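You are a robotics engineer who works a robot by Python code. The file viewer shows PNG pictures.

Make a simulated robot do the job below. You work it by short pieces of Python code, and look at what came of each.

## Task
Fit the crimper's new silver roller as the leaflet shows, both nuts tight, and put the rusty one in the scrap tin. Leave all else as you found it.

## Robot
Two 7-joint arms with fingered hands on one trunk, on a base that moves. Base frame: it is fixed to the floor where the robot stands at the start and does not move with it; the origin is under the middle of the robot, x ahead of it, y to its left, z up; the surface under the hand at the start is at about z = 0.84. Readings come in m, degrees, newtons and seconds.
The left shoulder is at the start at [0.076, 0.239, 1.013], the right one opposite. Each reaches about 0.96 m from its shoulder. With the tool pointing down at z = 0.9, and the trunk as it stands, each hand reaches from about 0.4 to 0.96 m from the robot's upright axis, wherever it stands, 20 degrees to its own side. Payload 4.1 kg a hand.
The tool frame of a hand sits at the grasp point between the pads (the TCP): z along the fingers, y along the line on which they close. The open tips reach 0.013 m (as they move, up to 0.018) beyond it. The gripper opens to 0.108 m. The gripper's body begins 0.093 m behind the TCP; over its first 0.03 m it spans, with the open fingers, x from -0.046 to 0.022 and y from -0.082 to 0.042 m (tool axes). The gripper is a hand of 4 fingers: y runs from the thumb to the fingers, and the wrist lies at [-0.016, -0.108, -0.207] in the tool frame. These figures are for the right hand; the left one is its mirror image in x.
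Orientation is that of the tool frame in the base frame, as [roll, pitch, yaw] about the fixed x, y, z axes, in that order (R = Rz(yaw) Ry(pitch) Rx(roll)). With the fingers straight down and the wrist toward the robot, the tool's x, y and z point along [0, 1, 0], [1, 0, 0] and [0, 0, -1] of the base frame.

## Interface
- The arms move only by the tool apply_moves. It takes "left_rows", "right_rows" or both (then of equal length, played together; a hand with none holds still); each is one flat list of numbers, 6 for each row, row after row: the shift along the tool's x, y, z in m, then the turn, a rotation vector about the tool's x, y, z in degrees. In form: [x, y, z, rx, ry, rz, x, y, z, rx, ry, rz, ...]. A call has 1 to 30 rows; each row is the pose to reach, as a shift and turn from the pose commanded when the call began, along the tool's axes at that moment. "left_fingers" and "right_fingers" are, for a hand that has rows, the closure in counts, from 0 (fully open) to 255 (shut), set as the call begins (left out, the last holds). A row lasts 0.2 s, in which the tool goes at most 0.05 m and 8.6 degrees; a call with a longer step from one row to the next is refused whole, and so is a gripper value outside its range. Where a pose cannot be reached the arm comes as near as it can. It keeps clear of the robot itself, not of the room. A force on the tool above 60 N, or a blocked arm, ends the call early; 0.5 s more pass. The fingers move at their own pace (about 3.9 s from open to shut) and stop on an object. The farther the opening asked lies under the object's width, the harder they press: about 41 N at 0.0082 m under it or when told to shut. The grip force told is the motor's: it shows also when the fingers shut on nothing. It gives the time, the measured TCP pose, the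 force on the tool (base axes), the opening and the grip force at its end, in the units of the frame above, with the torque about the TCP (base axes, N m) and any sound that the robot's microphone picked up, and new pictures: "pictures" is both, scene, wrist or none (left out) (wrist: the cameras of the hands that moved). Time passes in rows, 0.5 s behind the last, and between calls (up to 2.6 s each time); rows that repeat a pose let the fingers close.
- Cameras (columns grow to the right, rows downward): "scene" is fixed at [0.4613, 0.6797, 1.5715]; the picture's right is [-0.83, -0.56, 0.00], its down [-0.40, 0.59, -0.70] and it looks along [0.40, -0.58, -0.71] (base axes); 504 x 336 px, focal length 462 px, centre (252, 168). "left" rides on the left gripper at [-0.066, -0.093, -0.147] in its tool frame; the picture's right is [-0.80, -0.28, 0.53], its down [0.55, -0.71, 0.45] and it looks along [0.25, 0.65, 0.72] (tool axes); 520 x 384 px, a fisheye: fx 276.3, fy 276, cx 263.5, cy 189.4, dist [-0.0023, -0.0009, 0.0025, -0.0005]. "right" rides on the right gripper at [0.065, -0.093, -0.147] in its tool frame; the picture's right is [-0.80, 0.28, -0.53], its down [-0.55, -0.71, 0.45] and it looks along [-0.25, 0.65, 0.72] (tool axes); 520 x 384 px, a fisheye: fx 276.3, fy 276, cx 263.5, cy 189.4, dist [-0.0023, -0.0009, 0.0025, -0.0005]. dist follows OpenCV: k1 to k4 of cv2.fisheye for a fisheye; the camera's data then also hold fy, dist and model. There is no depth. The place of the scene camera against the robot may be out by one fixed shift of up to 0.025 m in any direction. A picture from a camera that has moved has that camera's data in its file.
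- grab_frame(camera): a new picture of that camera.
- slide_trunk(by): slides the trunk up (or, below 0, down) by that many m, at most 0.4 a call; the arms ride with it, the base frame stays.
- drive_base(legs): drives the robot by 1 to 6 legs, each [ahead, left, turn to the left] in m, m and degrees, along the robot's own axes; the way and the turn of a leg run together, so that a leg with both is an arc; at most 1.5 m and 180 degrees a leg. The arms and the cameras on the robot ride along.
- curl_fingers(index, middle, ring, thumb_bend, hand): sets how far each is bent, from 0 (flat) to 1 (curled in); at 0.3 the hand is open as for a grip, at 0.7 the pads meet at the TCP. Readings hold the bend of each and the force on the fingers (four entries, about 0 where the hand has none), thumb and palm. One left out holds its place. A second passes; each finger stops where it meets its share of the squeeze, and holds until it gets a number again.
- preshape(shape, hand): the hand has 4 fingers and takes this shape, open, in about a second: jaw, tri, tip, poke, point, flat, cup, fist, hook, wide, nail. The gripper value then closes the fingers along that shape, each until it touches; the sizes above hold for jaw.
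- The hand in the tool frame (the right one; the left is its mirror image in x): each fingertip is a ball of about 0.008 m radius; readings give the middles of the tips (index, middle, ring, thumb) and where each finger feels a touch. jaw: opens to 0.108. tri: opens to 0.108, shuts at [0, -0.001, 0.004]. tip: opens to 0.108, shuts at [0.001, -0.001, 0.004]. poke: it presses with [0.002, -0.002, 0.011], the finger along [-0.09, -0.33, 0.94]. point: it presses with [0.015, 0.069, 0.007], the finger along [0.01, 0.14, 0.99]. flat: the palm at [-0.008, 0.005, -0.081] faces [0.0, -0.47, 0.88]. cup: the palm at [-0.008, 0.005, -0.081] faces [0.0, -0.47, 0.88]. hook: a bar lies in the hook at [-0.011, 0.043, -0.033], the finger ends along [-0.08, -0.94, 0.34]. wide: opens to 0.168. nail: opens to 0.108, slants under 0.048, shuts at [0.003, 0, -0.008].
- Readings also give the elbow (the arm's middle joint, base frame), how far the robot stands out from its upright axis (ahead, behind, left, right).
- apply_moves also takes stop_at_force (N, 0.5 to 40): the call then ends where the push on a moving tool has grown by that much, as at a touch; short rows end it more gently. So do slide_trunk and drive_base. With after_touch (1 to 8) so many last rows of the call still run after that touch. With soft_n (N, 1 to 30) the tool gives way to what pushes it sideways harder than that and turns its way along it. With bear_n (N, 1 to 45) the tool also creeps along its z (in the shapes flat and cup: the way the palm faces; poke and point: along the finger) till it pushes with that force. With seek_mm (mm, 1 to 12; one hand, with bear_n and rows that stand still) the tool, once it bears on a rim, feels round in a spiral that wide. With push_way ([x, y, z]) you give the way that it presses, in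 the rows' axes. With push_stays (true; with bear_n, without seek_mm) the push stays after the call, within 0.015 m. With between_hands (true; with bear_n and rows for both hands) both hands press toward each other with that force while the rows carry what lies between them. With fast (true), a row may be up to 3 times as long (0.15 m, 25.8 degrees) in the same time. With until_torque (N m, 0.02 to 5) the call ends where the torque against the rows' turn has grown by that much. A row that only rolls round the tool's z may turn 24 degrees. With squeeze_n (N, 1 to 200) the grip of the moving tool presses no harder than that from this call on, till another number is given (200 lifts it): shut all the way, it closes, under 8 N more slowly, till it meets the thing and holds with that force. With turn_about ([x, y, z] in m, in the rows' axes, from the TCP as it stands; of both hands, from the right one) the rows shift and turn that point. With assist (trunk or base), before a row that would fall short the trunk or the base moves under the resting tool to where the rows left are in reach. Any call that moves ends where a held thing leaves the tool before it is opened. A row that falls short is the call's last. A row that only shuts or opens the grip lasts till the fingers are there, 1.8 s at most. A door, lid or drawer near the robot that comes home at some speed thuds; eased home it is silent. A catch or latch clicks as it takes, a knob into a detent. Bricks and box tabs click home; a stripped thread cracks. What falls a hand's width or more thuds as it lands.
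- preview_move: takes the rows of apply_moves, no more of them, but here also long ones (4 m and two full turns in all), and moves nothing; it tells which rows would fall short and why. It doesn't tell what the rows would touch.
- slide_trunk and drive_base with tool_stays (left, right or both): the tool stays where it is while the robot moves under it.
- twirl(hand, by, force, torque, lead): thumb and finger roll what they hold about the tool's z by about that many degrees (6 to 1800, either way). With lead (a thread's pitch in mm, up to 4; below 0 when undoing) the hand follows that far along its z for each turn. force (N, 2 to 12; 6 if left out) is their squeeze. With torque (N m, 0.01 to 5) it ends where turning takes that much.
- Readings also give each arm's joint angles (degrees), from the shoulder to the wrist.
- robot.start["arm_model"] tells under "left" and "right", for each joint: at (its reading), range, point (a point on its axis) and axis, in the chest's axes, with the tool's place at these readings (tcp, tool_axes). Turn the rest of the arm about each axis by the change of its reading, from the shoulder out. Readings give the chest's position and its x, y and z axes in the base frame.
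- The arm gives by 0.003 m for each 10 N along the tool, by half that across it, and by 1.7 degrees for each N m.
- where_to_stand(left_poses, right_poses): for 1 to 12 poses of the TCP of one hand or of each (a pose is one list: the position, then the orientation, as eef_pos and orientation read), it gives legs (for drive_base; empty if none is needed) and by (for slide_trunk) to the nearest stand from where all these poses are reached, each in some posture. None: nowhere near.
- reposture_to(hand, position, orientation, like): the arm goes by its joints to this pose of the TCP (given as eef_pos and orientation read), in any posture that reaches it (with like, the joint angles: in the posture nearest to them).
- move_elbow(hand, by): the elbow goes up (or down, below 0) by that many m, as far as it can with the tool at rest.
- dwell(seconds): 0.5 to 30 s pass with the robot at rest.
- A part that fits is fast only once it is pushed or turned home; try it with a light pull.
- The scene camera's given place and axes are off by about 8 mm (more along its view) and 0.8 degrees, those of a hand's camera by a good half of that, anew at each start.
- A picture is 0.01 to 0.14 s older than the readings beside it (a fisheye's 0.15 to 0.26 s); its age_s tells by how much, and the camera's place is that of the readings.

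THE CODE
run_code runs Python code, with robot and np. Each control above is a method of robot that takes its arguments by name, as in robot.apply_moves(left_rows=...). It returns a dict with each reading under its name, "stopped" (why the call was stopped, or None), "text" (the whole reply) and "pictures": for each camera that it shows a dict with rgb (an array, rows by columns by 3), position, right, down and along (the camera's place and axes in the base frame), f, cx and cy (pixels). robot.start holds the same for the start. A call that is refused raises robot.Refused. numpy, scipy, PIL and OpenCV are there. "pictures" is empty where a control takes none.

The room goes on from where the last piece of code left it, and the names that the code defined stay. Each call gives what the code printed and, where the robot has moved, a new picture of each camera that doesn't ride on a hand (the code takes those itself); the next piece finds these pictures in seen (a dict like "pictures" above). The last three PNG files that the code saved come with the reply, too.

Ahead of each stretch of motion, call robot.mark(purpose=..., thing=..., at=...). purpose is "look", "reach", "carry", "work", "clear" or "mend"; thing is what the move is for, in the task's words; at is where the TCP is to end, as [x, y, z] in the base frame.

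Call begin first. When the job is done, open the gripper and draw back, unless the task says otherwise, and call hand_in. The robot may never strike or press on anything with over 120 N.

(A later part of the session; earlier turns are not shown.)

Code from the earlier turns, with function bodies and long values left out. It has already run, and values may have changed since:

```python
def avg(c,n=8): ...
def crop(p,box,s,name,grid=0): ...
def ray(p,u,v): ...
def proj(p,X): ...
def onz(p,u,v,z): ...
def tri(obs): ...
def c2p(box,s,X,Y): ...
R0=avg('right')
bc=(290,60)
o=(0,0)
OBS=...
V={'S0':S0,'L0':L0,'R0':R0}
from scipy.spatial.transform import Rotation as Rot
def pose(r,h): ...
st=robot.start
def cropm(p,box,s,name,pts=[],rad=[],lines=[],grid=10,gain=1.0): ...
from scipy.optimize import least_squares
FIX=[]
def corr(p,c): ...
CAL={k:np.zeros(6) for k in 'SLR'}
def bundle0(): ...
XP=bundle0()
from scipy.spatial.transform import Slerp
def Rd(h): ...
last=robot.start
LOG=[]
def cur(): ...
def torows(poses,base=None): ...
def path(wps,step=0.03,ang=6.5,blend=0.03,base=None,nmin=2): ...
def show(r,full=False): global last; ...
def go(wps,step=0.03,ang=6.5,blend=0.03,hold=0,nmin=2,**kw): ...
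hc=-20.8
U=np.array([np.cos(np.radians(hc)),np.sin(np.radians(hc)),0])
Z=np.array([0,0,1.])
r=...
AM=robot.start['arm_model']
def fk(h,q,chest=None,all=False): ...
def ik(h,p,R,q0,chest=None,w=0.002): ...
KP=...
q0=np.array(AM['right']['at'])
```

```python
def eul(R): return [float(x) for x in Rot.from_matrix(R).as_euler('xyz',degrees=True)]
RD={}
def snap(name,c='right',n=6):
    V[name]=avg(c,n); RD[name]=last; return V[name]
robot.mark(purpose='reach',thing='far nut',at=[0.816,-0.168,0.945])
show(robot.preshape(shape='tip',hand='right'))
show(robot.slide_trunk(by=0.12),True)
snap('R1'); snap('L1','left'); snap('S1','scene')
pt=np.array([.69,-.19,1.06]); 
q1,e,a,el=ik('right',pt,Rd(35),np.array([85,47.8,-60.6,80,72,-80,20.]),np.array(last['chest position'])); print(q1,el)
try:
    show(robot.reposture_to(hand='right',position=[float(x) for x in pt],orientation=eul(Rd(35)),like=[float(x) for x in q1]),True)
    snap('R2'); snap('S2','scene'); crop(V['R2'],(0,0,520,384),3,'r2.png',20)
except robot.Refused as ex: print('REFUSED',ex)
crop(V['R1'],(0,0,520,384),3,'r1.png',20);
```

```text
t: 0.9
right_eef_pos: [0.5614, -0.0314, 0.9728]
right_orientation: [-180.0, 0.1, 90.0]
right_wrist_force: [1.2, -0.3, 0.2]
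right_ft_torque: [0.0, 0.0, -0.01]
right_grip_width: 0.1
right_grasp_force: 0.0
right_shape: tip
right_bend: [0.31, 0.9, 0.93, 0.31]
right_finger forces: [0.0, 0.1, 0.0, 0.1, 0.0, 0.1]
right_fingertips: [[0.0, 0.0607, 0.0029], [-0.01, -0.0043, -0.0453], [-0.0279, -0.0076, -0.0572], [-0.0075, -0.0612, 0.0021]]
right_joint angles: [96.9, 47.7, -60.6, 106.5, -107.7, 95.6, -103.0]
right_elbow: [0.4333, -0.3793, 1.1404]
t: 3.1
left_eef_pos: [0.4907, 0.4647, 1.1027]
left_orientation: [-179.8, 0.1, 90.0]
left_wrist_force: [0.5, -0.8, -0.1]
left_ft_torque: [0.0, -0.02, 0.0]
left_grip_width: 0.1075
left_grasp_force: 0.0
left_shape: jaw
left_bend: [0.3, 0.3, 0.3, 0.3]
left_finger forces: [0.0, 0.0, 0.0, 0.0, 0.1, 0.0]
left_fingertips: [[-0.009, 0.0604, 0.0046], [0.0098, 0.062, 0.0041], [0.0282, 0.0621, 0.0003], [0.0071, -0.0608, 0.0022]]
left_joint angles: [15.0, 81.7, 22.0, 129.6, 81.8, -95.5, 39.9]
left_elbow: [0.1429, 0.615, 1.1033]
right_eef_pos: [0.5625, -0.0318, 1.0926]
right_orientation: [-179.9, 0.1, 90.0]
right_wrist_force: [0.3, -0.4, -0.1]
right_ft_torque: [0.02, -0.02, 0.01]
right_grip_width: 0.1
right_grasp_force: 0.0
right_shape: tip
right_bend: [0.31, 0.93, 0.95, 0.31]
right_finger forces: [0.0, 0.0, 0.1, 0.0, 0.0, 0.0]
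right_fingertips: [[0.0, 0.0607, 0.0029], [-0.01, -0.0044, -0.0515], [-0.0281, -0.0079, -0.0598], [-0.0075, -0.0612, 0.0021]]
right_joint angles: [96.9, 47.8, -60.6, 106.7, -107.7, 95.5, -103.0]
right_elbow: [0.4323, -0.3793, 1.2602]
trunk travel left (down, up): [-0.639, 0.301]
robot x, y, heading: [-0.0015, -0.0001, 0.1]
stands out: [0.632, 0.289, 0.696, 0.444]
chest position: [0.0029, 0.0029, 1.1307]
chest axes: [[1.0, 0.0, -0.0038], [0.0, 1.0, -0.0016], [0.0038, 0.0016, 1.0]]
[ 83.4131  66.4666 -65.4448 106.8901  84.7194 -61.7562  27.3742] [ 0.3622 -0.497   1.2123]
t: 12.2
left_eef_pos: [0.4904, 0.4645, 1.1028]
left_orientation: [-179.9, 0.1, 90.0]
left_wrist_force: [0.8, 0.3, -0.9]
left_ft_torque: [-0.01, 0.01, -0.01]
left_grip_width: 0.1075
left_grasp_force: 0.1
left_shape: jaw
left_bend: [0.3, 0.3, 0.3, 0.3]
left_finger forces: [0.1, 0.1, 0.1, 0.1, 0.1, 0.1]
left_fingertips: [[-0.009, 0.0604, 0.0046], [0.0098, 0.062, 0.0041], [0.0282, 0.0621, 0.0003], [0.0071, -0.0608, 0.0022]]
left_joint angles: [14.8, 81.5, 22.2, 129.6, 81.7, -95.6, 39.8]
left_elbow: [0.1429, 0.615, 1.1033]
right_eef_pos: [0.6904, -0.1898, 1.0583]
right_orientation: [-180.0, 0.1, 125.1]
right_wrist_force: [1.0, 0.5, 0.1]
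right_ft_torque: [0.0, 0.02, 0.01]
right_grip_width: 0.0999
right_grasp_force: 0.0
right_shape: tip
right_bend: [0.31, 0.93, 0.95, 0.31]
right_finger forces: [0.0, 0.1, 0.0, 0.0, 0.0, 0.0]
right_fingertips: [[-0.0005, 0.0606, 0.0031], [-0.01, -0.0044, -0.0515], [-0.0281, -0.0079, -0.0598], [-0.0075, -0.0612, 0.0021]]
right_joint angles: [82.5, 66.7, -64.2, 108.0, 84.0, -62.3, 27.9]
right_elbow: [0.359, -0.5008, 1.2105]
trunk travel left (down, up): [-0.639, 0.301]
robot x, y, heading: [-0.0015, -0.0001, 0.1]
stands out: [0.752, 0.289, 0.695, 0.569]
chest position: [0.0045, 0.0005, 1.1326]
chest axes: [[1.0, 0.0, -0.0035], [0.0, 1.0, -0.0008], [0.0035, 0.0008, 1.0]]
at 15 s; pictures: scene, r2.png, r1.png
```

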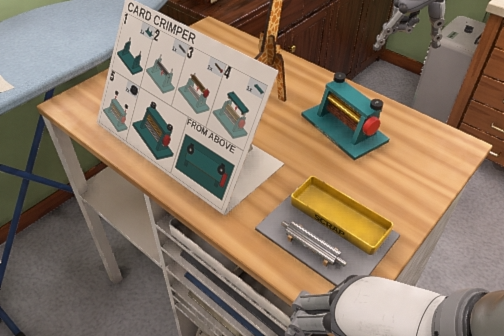

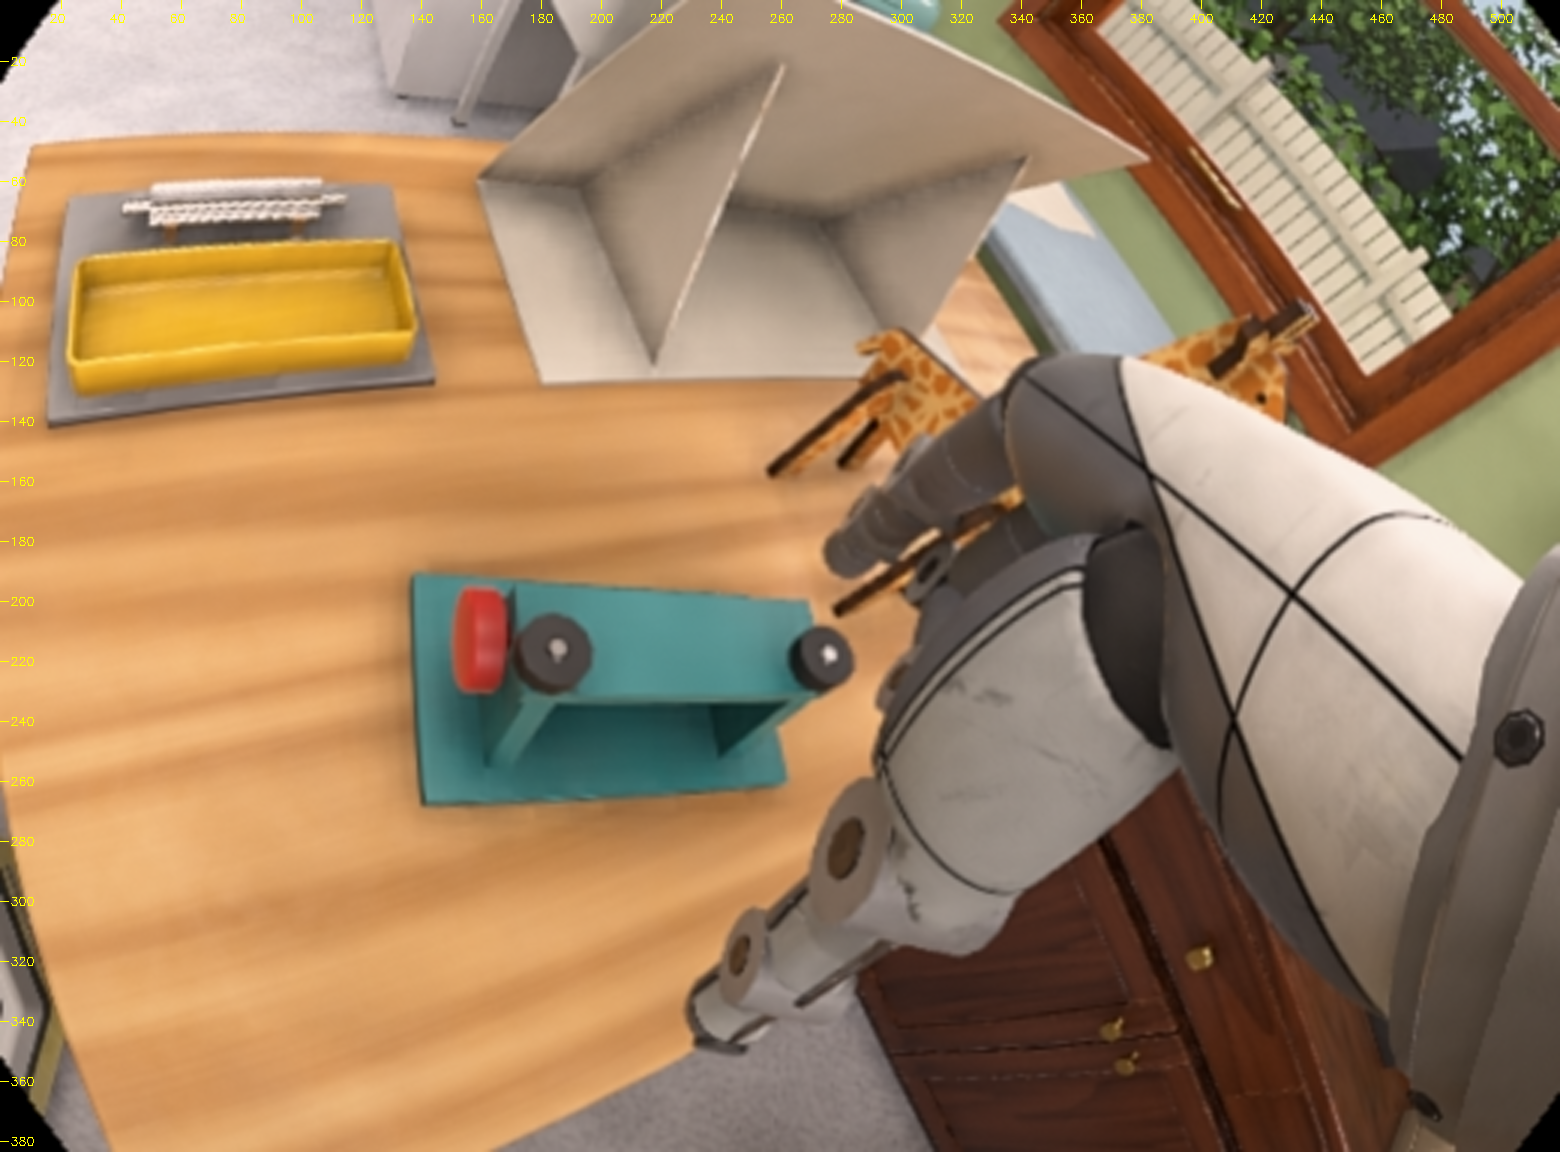

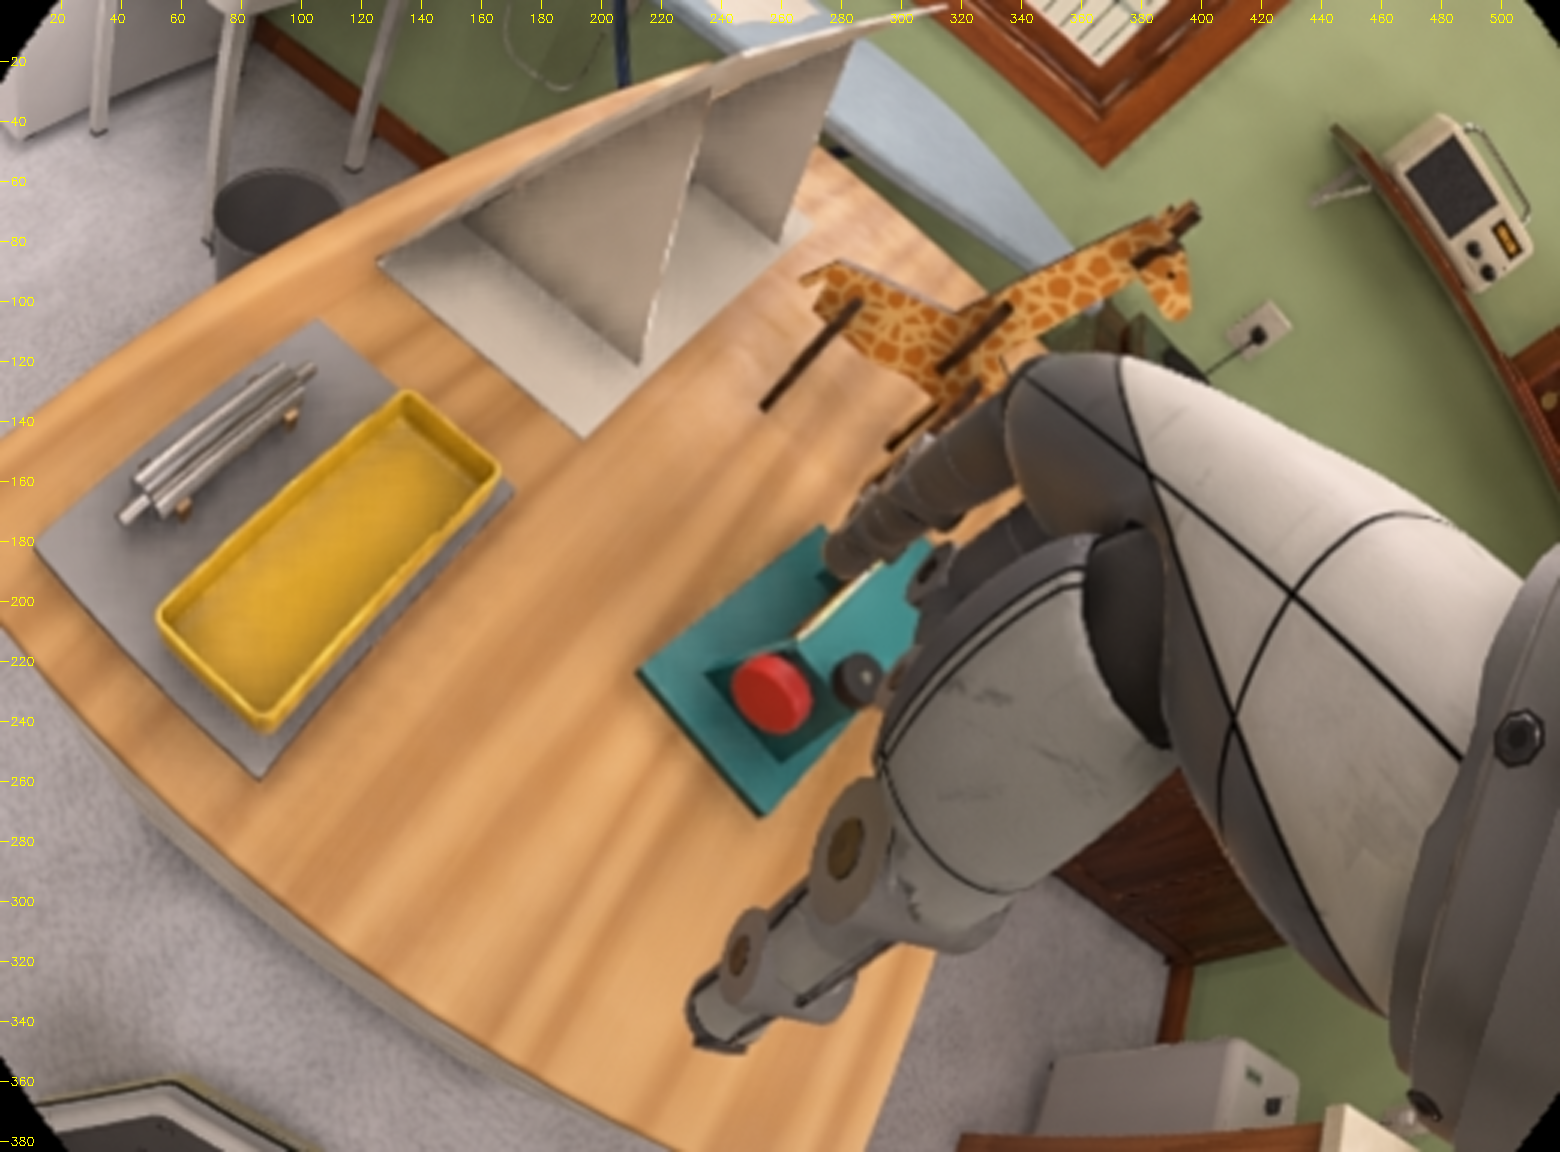

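```python
cropm(V['R2'],(130,180,295,275),9,'a.png',gain=1.3)
cropm(V['R1'],(205,165,320,280),9,'b.png',gain=1.3)
cropm(V['L1'],(340,0,520,200),6,'c.png',gain=1.3)
for n in ['R1','R2']:
    t,R=pose(RD[n],'right'); p=V[n]; print(R.T@(p['position']-t),R.T@p['right'],R.T@p['down'],R.T@p['along'])
t,R=pose(RD['L1'],'left'); p=V['L1']; print(R.T@(p['position']-t))
```

```text
[ 0.0659 -0.0935 -0.1466] [-0.7974  0.2821 -0.5334] [-0.5488 -0.7065  0.4468] [-0.2508  0.6492  0.7182]
[ 0.066  -0.0919 -0.1481] [-0.7972  0.2825 -0.5336] [-0.5503 -0.7037  0.4495] [-0.2485  0.6518  0.7164]
[-0.0658 -0.0918 -0.1484]
at 15 s; pictures: a.png, b.png, c.png
```

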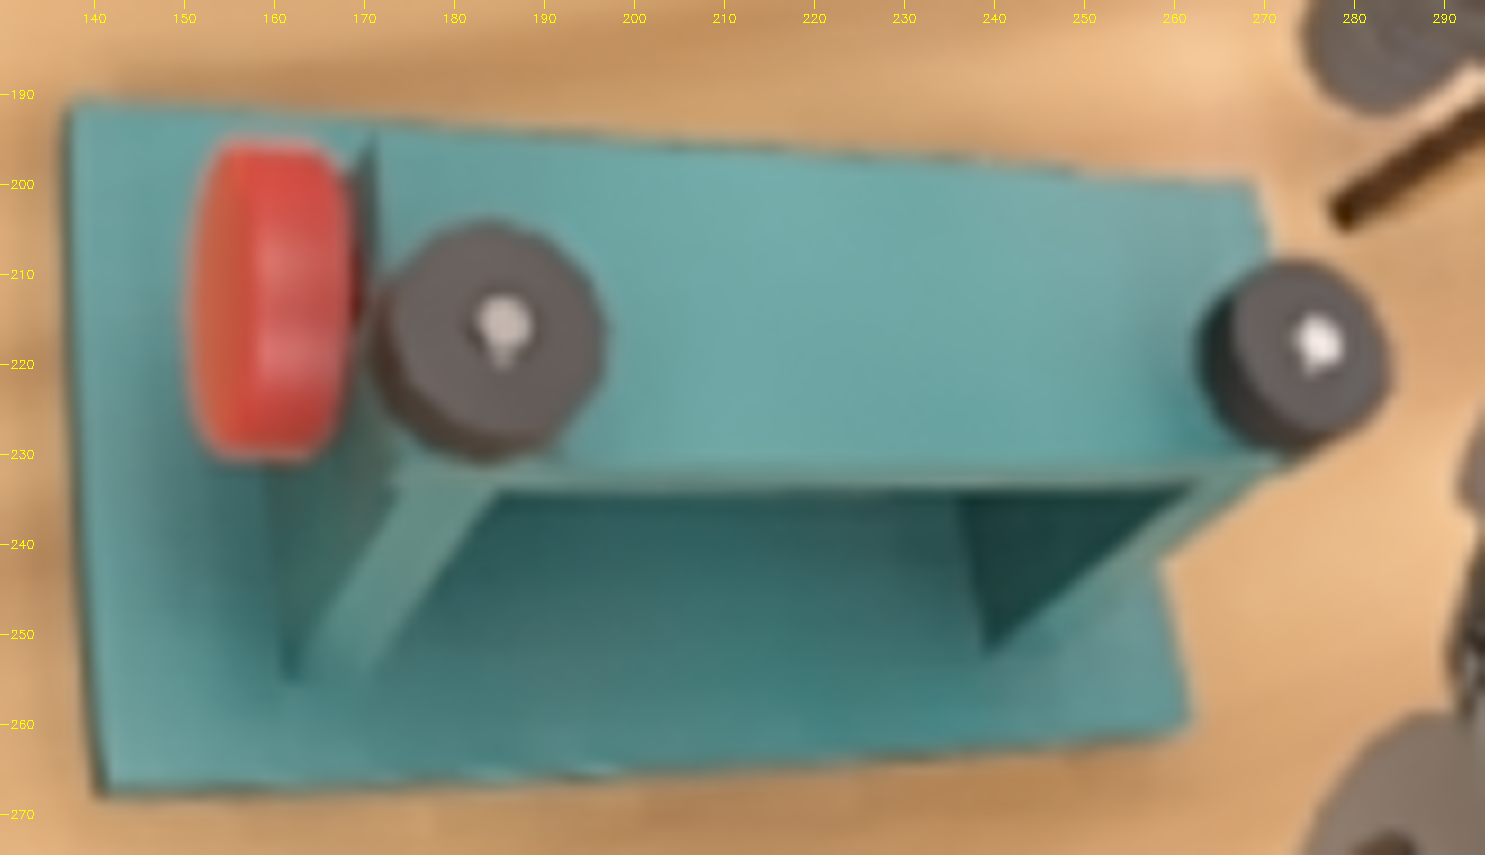

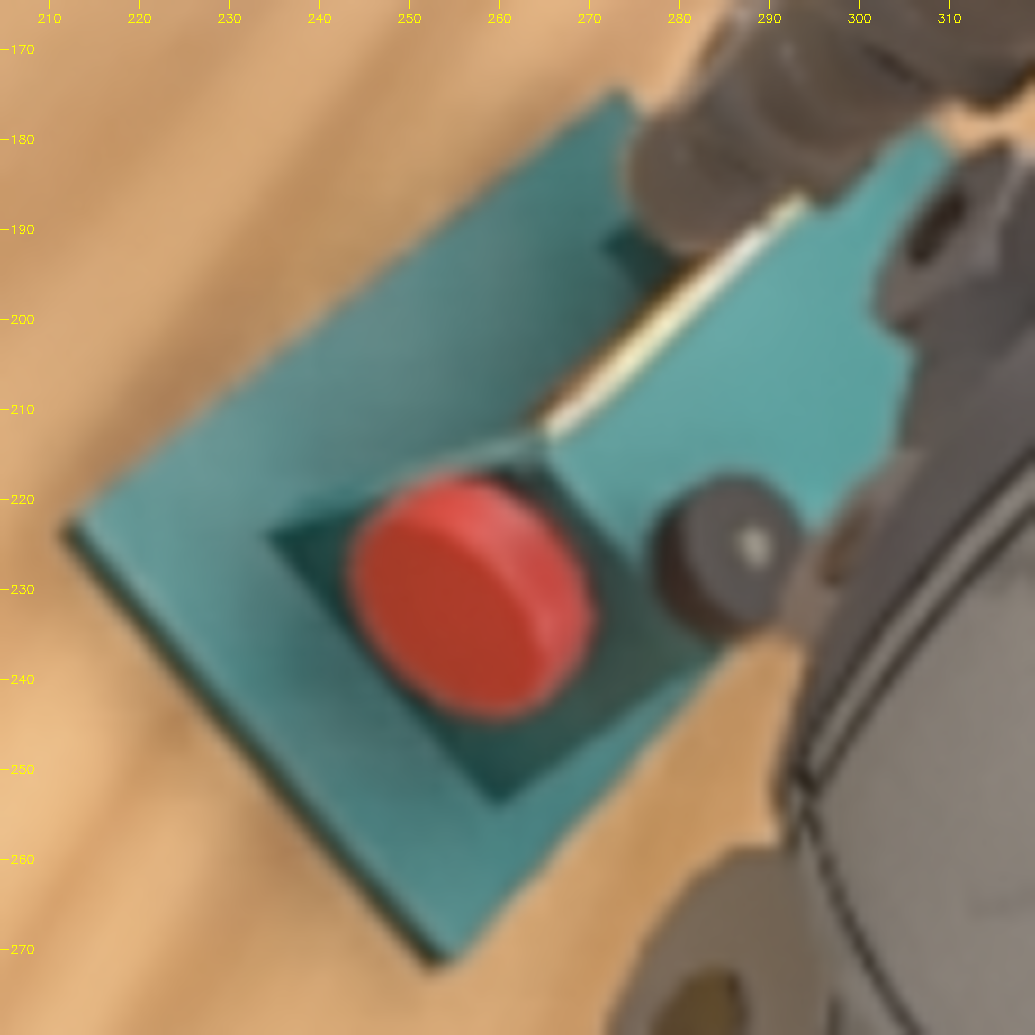

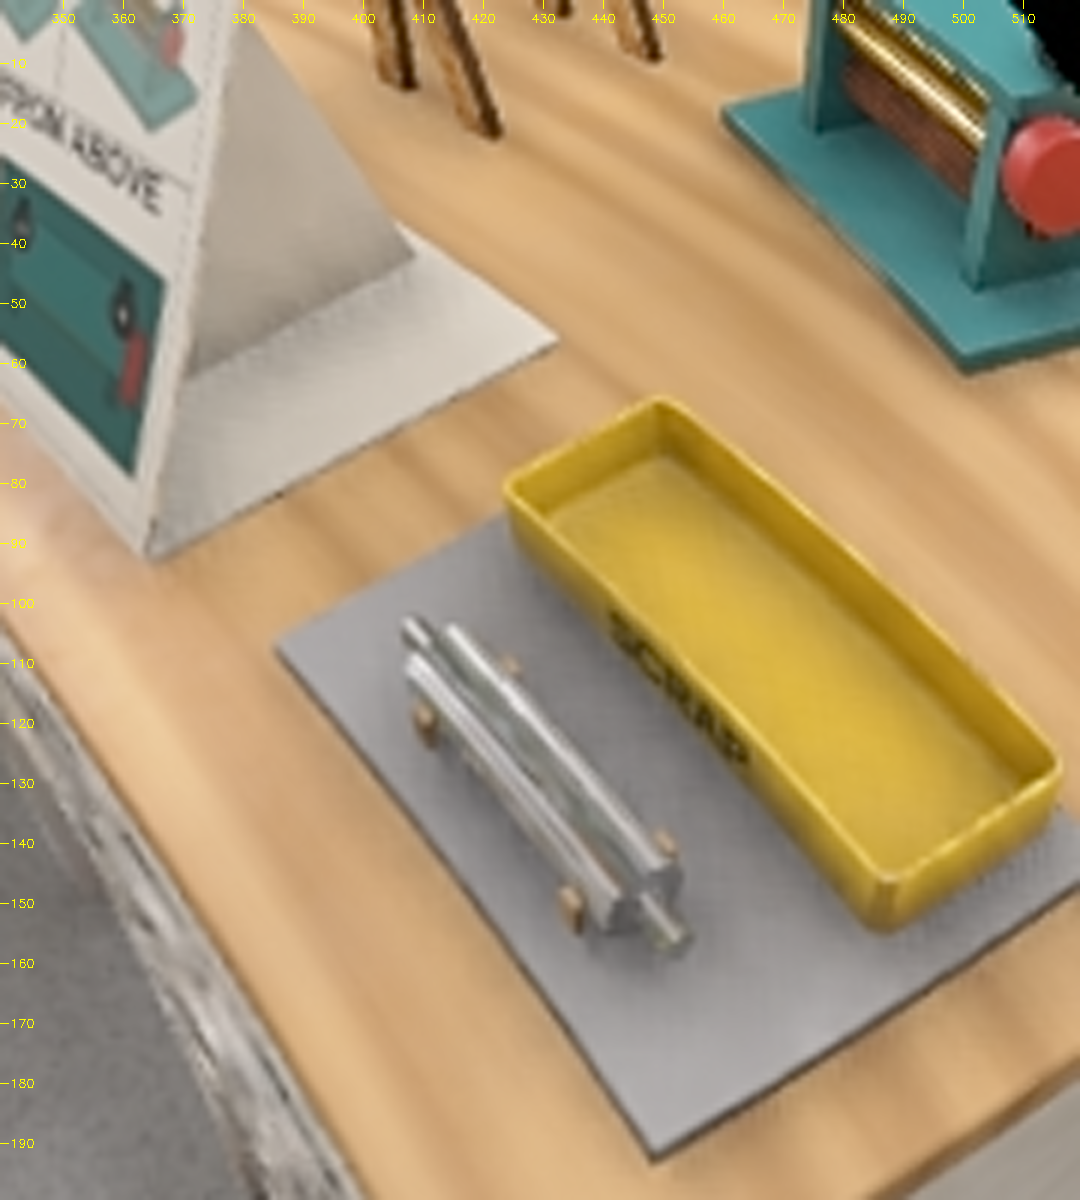

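```python
cropm(V['R2'],(5,45,200,150),8,'a.png')
cropm(V['R1'],(5,80,205,270),6,'b.png')
cropm(V['S2'],(360,0,450,60),12,'c.png');
```

```text
at 15 s; pictures: a.png, b.png, c.png
```

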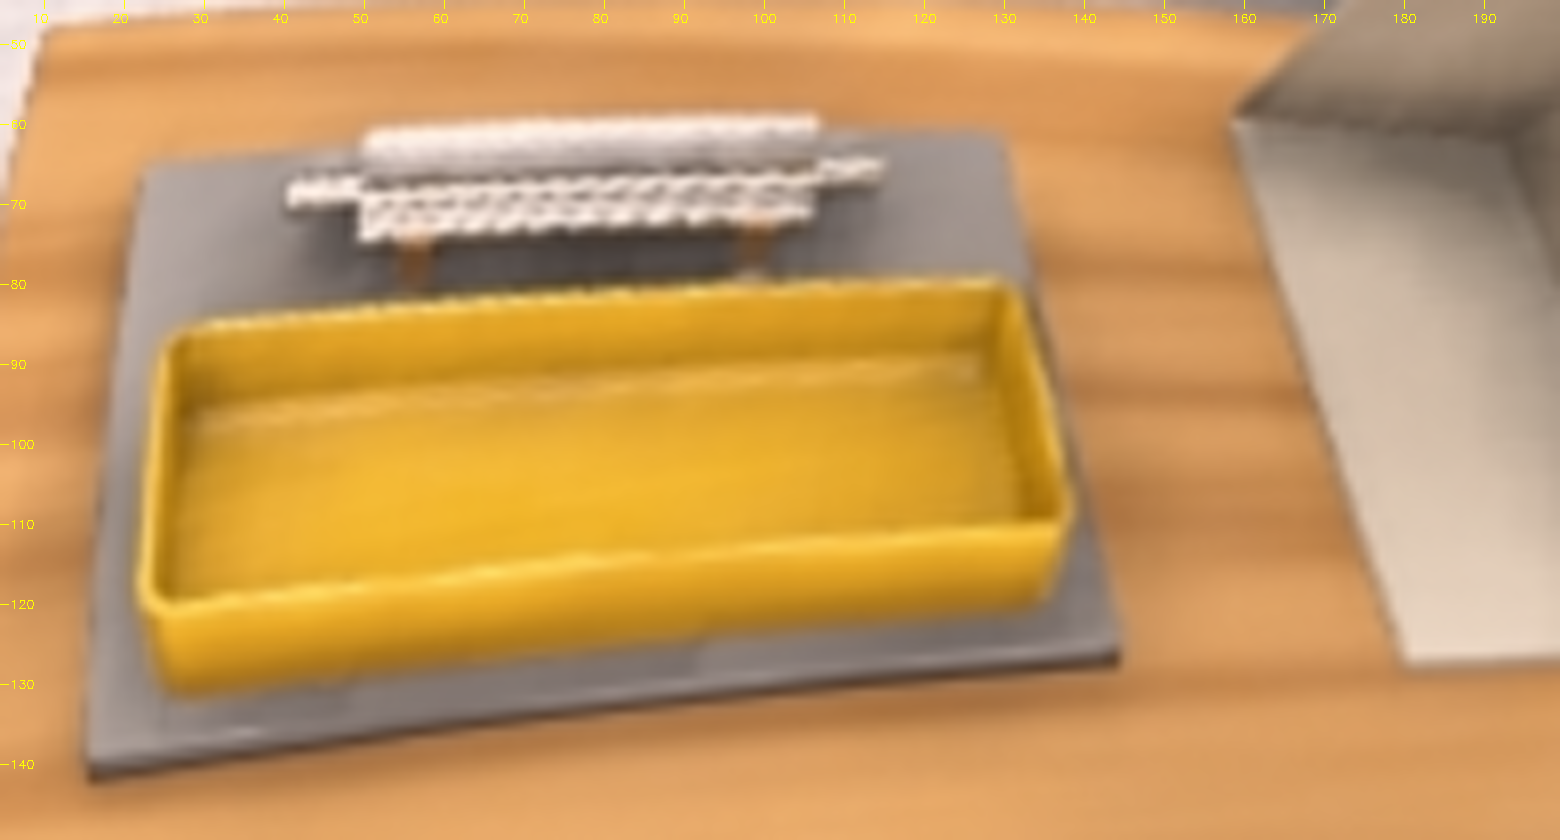

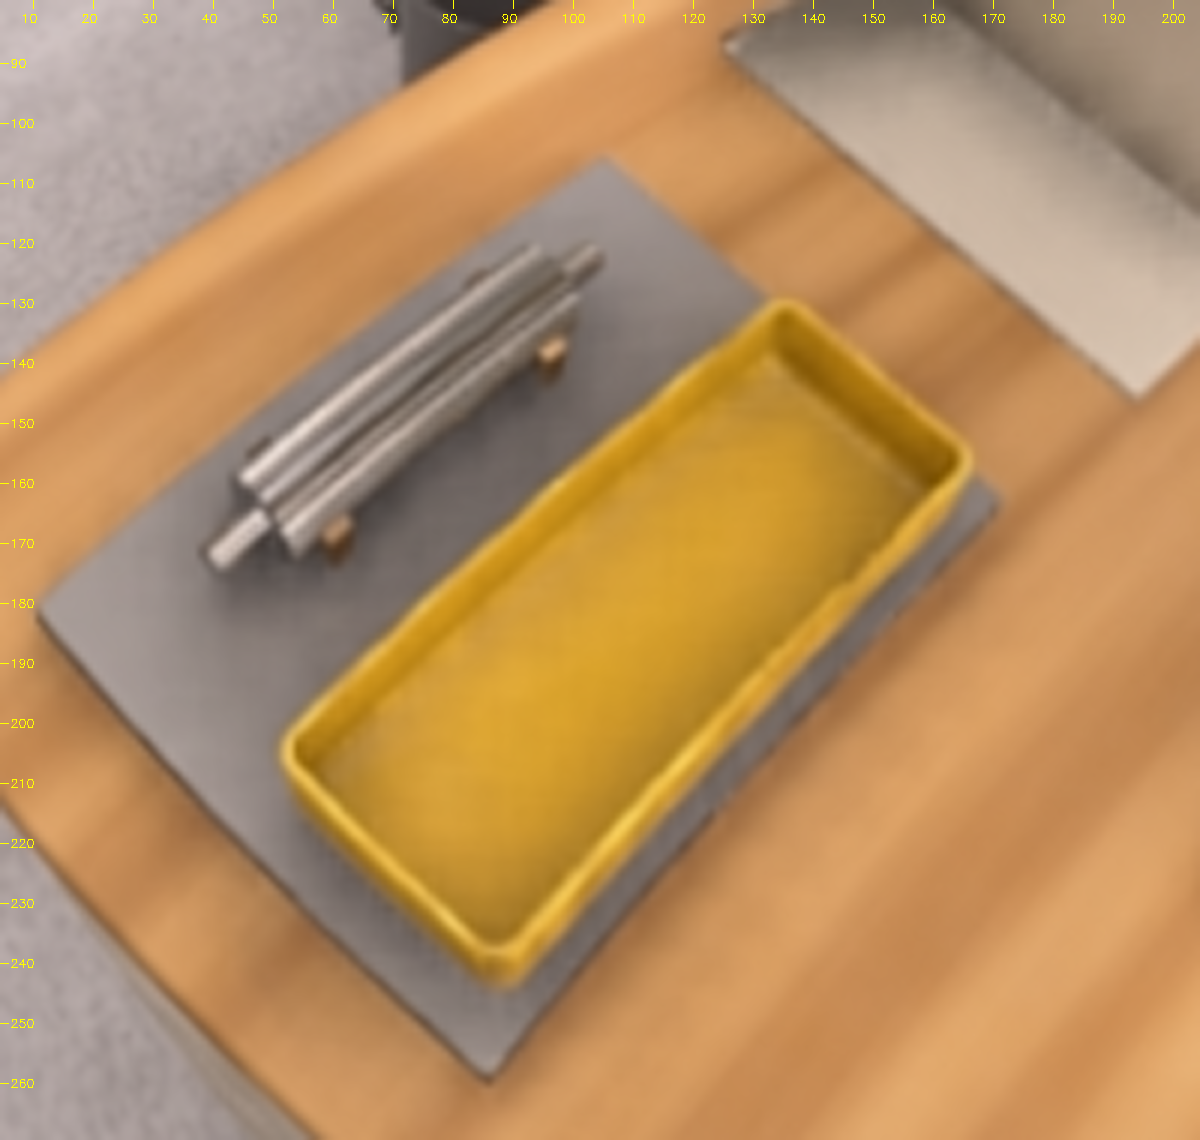

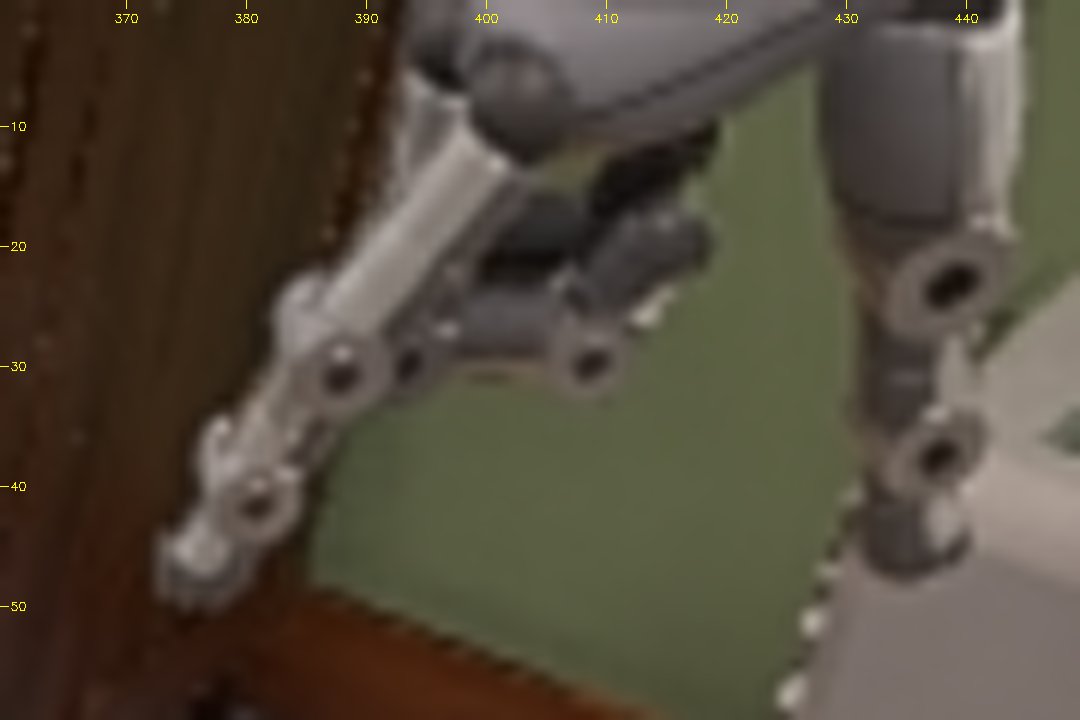

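```python
RD['R0']=st;RD['L0']=st
def add(view,box,s,**kw):
    for k,xy in kw.items():
        OBS.setdefault(k,[]); OBS[k]=[x for x in OBS[k] if x[0]!=view]+[(view,c2p(box,s,*xy))]
add('R2',(5,45),8,matB=(143,166),matA=(1000,130),matC=(88,766),matD=(1121,648),rnear=(286,194),rfar=(885,168),leafR=(1405,665))
add('R1',(5,80),6,matB=(37,613),matA=(605,152),matC=(489,1078),matD=(1003,500),rnear=(212,560),rfar=(598,252),leafR=(1138,398))
add('R0',(0,40),6,matD=(1180,478))
add('R0',(230,130),8,baseNL=(155,482),chNL=(352,512))
add('L1',(340,0),6,matA=(274,646),matB=(654,1154),rfar=(408,625),rnear=(680,940),leafR=(560,340),baseNL=(964,360),baseFL=(721,106),chNL=(978,290))
add('R2',(130,180),9,baseNL=(72,100),baseNR=(106,790),baseFR=(1195,725),studN=(505,322),studF=(1319,341))
add('R1',(205,165),9,baseNL=(72,520),baseNR=(450,962),baseFL=(618,86),studN=(753,545),chNL=(265,537))
add('S0',bc,10,baseFL=(113,530),baseNR=(997,792),studN=(869,421),studF=(499,156),chNL=(645,850))
t,R=pose(RD['S2'],'right'); ft=np.array(RD['S2']['right_fingertips'])
FIX.append(('S0',t+R@ft[0],c2p((360,0),12,207,560),0.8)); FIX.append(('S0',t+R@ft[3],c2p((360,0),12,908,528),0.8))
# fingertip observations of hand cameras, in the tool frame
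TIP=[]
for n,X,uv,s in FIX:
    if n!='S0':
        t,R=pose(st,'right' if n[0]=='R' else 'left'); TIP.append((n[0],R.T@(X-t),uv,s))
FIXS=[f for f in FIX if f[0]=='S0']
def ortho(M):
    a,_,b=np.linalg.svd(M); return a@b
MN={'R':(np.array([.0655,-.093,-.1473]),ortho(np.array([[-.7976,.283,-.5326],[-.5496,-.705,.448],[-.2487,.650,.718]]).T)),
    'L':(np.array([-.066,-.0925,-.1475]),ortho(np.array([[-.7976,-.283,.5326],[.5496,-.705,.448],[.2487,.650,.718]]).T))}
def toolcam(k,cal=None):
    p=dict(R0); p['position']=MN[k][0]; p['right'],p['down'],p['along']=MN[k][1].T
    return corr(p,CAL[k] if cal is None else cal)
DV={}
def cam(n,cal=None,dv=None):
    k=n[0]; cal=CAL[k] if cal is None else cal
    if k=='S': return corr(V[n],cal)
    dv=DV.get(n,np.zeros(6)) if dv is None else dv
    t,R=pose(RD[n],'right' if k=='R' else 'left'); t=t+dv[:3]; R=Rot.from_rotvec(dv[3:]).as_matrix()@R
    p=toolcam(k,cal); p['rgb']=V[n]['rgb']; p['position']=t+R@p['position']
    for a in ['right','down','along']: p[a]=R@p[a]
    return p
def bundle(verbose=True):
    keys=[k for k in OBS if len(OBS[k])>=2]; views=sorted({n for k in keys for n,_ in OBS[k]}|{'S0'}); hv=[n for n in views if n[0]!='S']
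    X0=np.concatenate([tri([(cam(n),*uv) for n,uv in OBS[k]])[0] for k in keys]); m=18+6*len(hv)
    def res(x,rep=False):
        cal={k:x[6*i:6*i+6] for i,k in enumerate('SLR')}; dv=dict(zip(hv,x[18:m].reshape(-1,6)))
        W={n:cam(n,cal[n[0]],dv.get(n)) for n in views}; r=[]; X=dict(zip(keys,x[m:].reshape(-1,3)))
        for k in keys:
            for n,uv in OBS[k]:
                e=proj(W[n],X[k])-uv; r+=list(e/(0.25 if k.startswith('stud') else 0.35))
                if rep and np.hypot(*e)>0.8: print('  resid',k,n,e)
        for n,Xf,uv,s in FIXS: r+=list((proj(W['S0'],Xf)-uv)/s)
        tc={k:toolcam(k,cal[k]) for k in 'LR'}
        for k,Xt,uv,s in TIP: r+=list((proj(tc[k],Xt)-uv)/s)
        r+=list(cal['S'][:3]/.015)+list(cal['S'][3:]/.012)
        for k in 'LR': r+=list(cal[k][:3]/.004)+list(cal[k][3:]/.007)
        for n in hv: r+=list(dv[n][:3]/.0003)+list(dv[n][3:]/.001)
        for g in [('matA','matB','matC','matD'),('rfar','rnear'),('baseNL','baseNR','baseFL','baseFR'),('studN','studF')]:
            r+=[(X[g[0]][2]-X[b][2])/.0003 for b in g[1:] if b in X]
        return np.array(r)
    s=least_squares(res,np.r_[CAL['S'],CAL['L'],CAL['R'],np.zeros(6*len(hv)),X0],x_scale=1e-3,loss='soft_l1',f_scale=2); res(s.x,True)
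    sd=np.sqrt(np.diag(np.linalg.inv(s.jac.T@s.jac)))
    for i,k in enumerate('SLR'): CAL[k]=s.x[6*i:6*i+6]; print(k,CAL[k],sd[6*i:6*i+6])
    DV.update(dict(zip(hv,s.x[18:m].reshape(-1,6)))); print('cost',s.cost,len(s.fun)-len(s.x))
    XP.update(dict(zip(keys,s.x[m:].reshape(-1,3))))
    if verbose:
        for k,e in zip(keys,sd[m:].reshape(-1,3)): print(k,XP[k],e)
bundle()
d=XP['studF']-XP['studN']; print(np.linalg.norm(d),np.degrees(np.arctan2(d[1],d[0])))
d=XP['baseFL']-XP['baseNL']; print(np.linalg.norm(d),np.degrees(np.arctan2(d[1],d[0])))
d=XP['baseNL']-XP['baseNR']; print(np.linalg.norm(d),np.degrees(np.arctan2(d[1],d[0])))
d=XP['rfar']-XP['rnear']; print(np.linalg.norm(d),np.degrees(np.arctan2(d[1],d[0])))
print('giraffe eye',tri([(cam('R0'),*c2p(o,3,1309,161)),(cam('R1'),*c2p(o,3,1171,275)),(cam('R2'),*c2p(o,3,1261,398))]))
print('giraffe nose',tri([(cam('R0'),*c2p(o,3,1318,210)),(cam('R1'),*c2p(o,3,1183,320))]))
```

```text
resid matA R1 [0.0244 0.9248]
S [-0.0154  0.0017  0.0058 -0.0102  0.     -0.0023] [0.0036 0.0036 0.0023 0.0036 0.0038 0.0024]
L [-0.0005 -0.0036  0.0077  0.0069 -0.0025 -0.0026] [0.0008 0.001  0.0013 0.003  0.0028 0.0018]
R [-0.001  -0.0005  0.0009 -0.0025  0.0035 -0.0051] [0.0007 0.0007 0.0009 0.0022 0.0022 0.0018]
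cost 36.70705589568865 106
matA [0.7751 0.2388 0.8413] [0.001  0.0007 0.0011]
matB [0.5566 0.2625 0.8412] [0.0007 0.0008 0.0011]
matC [0.5376 0.0943 0.8412] [0.0006 0.0007 0.0011]
rfar [0.7335 0.2086 0.8583] [0.0008 0.0007 0.0011]
rnear [0.5925 0.2237 0.8586] [0.0007 0.0007 0.0011]
leafR [0.8219 0.0558 0.8381] [0.001  0.0007 0.0012]
baseNL [ 0.6998 -0.0428  0.8463] [0.0007 0.0007 0.001 ]
matD [0.7562 0.0703 0.8413] [0.001  0.0007 0.0011]
chNL [ 0.7171 -0.0768  0.8495] [0.001  0.0009 0.0014]
baseFL [ 0.8765 -0.1114  0.8463] [0.0012 0.0011 0.001 ]
baseNR [ 0.6605 -0.1447  0.8463] [0.0008 0.0007 0.001 ]
studN [ 0.7045 -0.1253  0.9463] [0.0006 0.0006 0.0009]
studF [ 0.8161 -0.1689  0.9463] [0.0008 0.0007 0.0009]
0.11981656961992583 -21.335358238550636
0.18959112954765242 -21.197823598986677
0.10916802613072851 68.91844713098985
0.14179620096683446 -6.129209401403103
giraffe eye (array([ 0.9731, -0.1702,  1.1169]), [array([0. , 0.2]), array([-0.1, -0.1]), array([ 0. , -0.1])])
giraffe nose (array([ 0.9728, -0.1994,  1.1013]), [array([0.3, 0.4]), array([-0.3, -0.4])])
at 15 s; pictures: none, as the robot has not moved
```

```python
HN=50
go([([.8161,-.1689,1.0],Rd(HN)),([.8161,-.1689,.972],Rd(HN))],right_fingers=140,hold=1)
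snap('R3'); snap('S3','scene')
c=cam('R3'); t,R=cur()
def circ(cn,r,n=Z,k=40):
    n=np.asarray(n,float); e1=np.cross(n,[0.31,0.52,0.8]); e1/=np.linalg.norm(e1); e2=np.cross(n,e1)
    return [cn+r*(np.cos(a)*e1+np.sin(a)*e2) for a in np.linspace(0,2*np.pi,k,endpoint=False)]
crop(c,(0,0,520,384),3,'a.png',20)
cropm(c,(200,205,320,315),9,'b.png',[XP['studF']]+[t+R@x for x in np.array(last['right_fingertips'])[[0,3]]],[.003,.008,.008],gain=1.3);
```

```text
t: 19.1
right_eef_pos: [0.8154, -0.1691, 0.9721]
right_orientation: [180.0, -0.1, 139.7]
right_wrist_force: [-0.7, 0.1, -0.5]
right_ft_torque: [0.0, 0.02, -0.01]
right_grip_width: 0.0486
right_grasp_force: 0.1
right_shape: tip
right_bend: [0.52, 0.93, 0.95, 0.52]
right_finger forces: [0.1, 0.1, 0.0, 0.0, 0.0, 0.0]
right_fingertips: [[-0.0002, 0.032, 0.0036], [-0.01, -0.0044, -0.0515], [-0.0281, -0.0079, -0.0598], [-0.0024, -0.033, 0.0028]]
right_joint angles: [79.8, 45.6, -62.3, 69.6, 94.0, -60.6, -11.8]
right_elbow: [0.4374, -0.3988, 1.1515]
right joints allow a turn about the tool's z of: [140.0, -30.0]
at 19 s; pictures: scene, a.png, b.png
```

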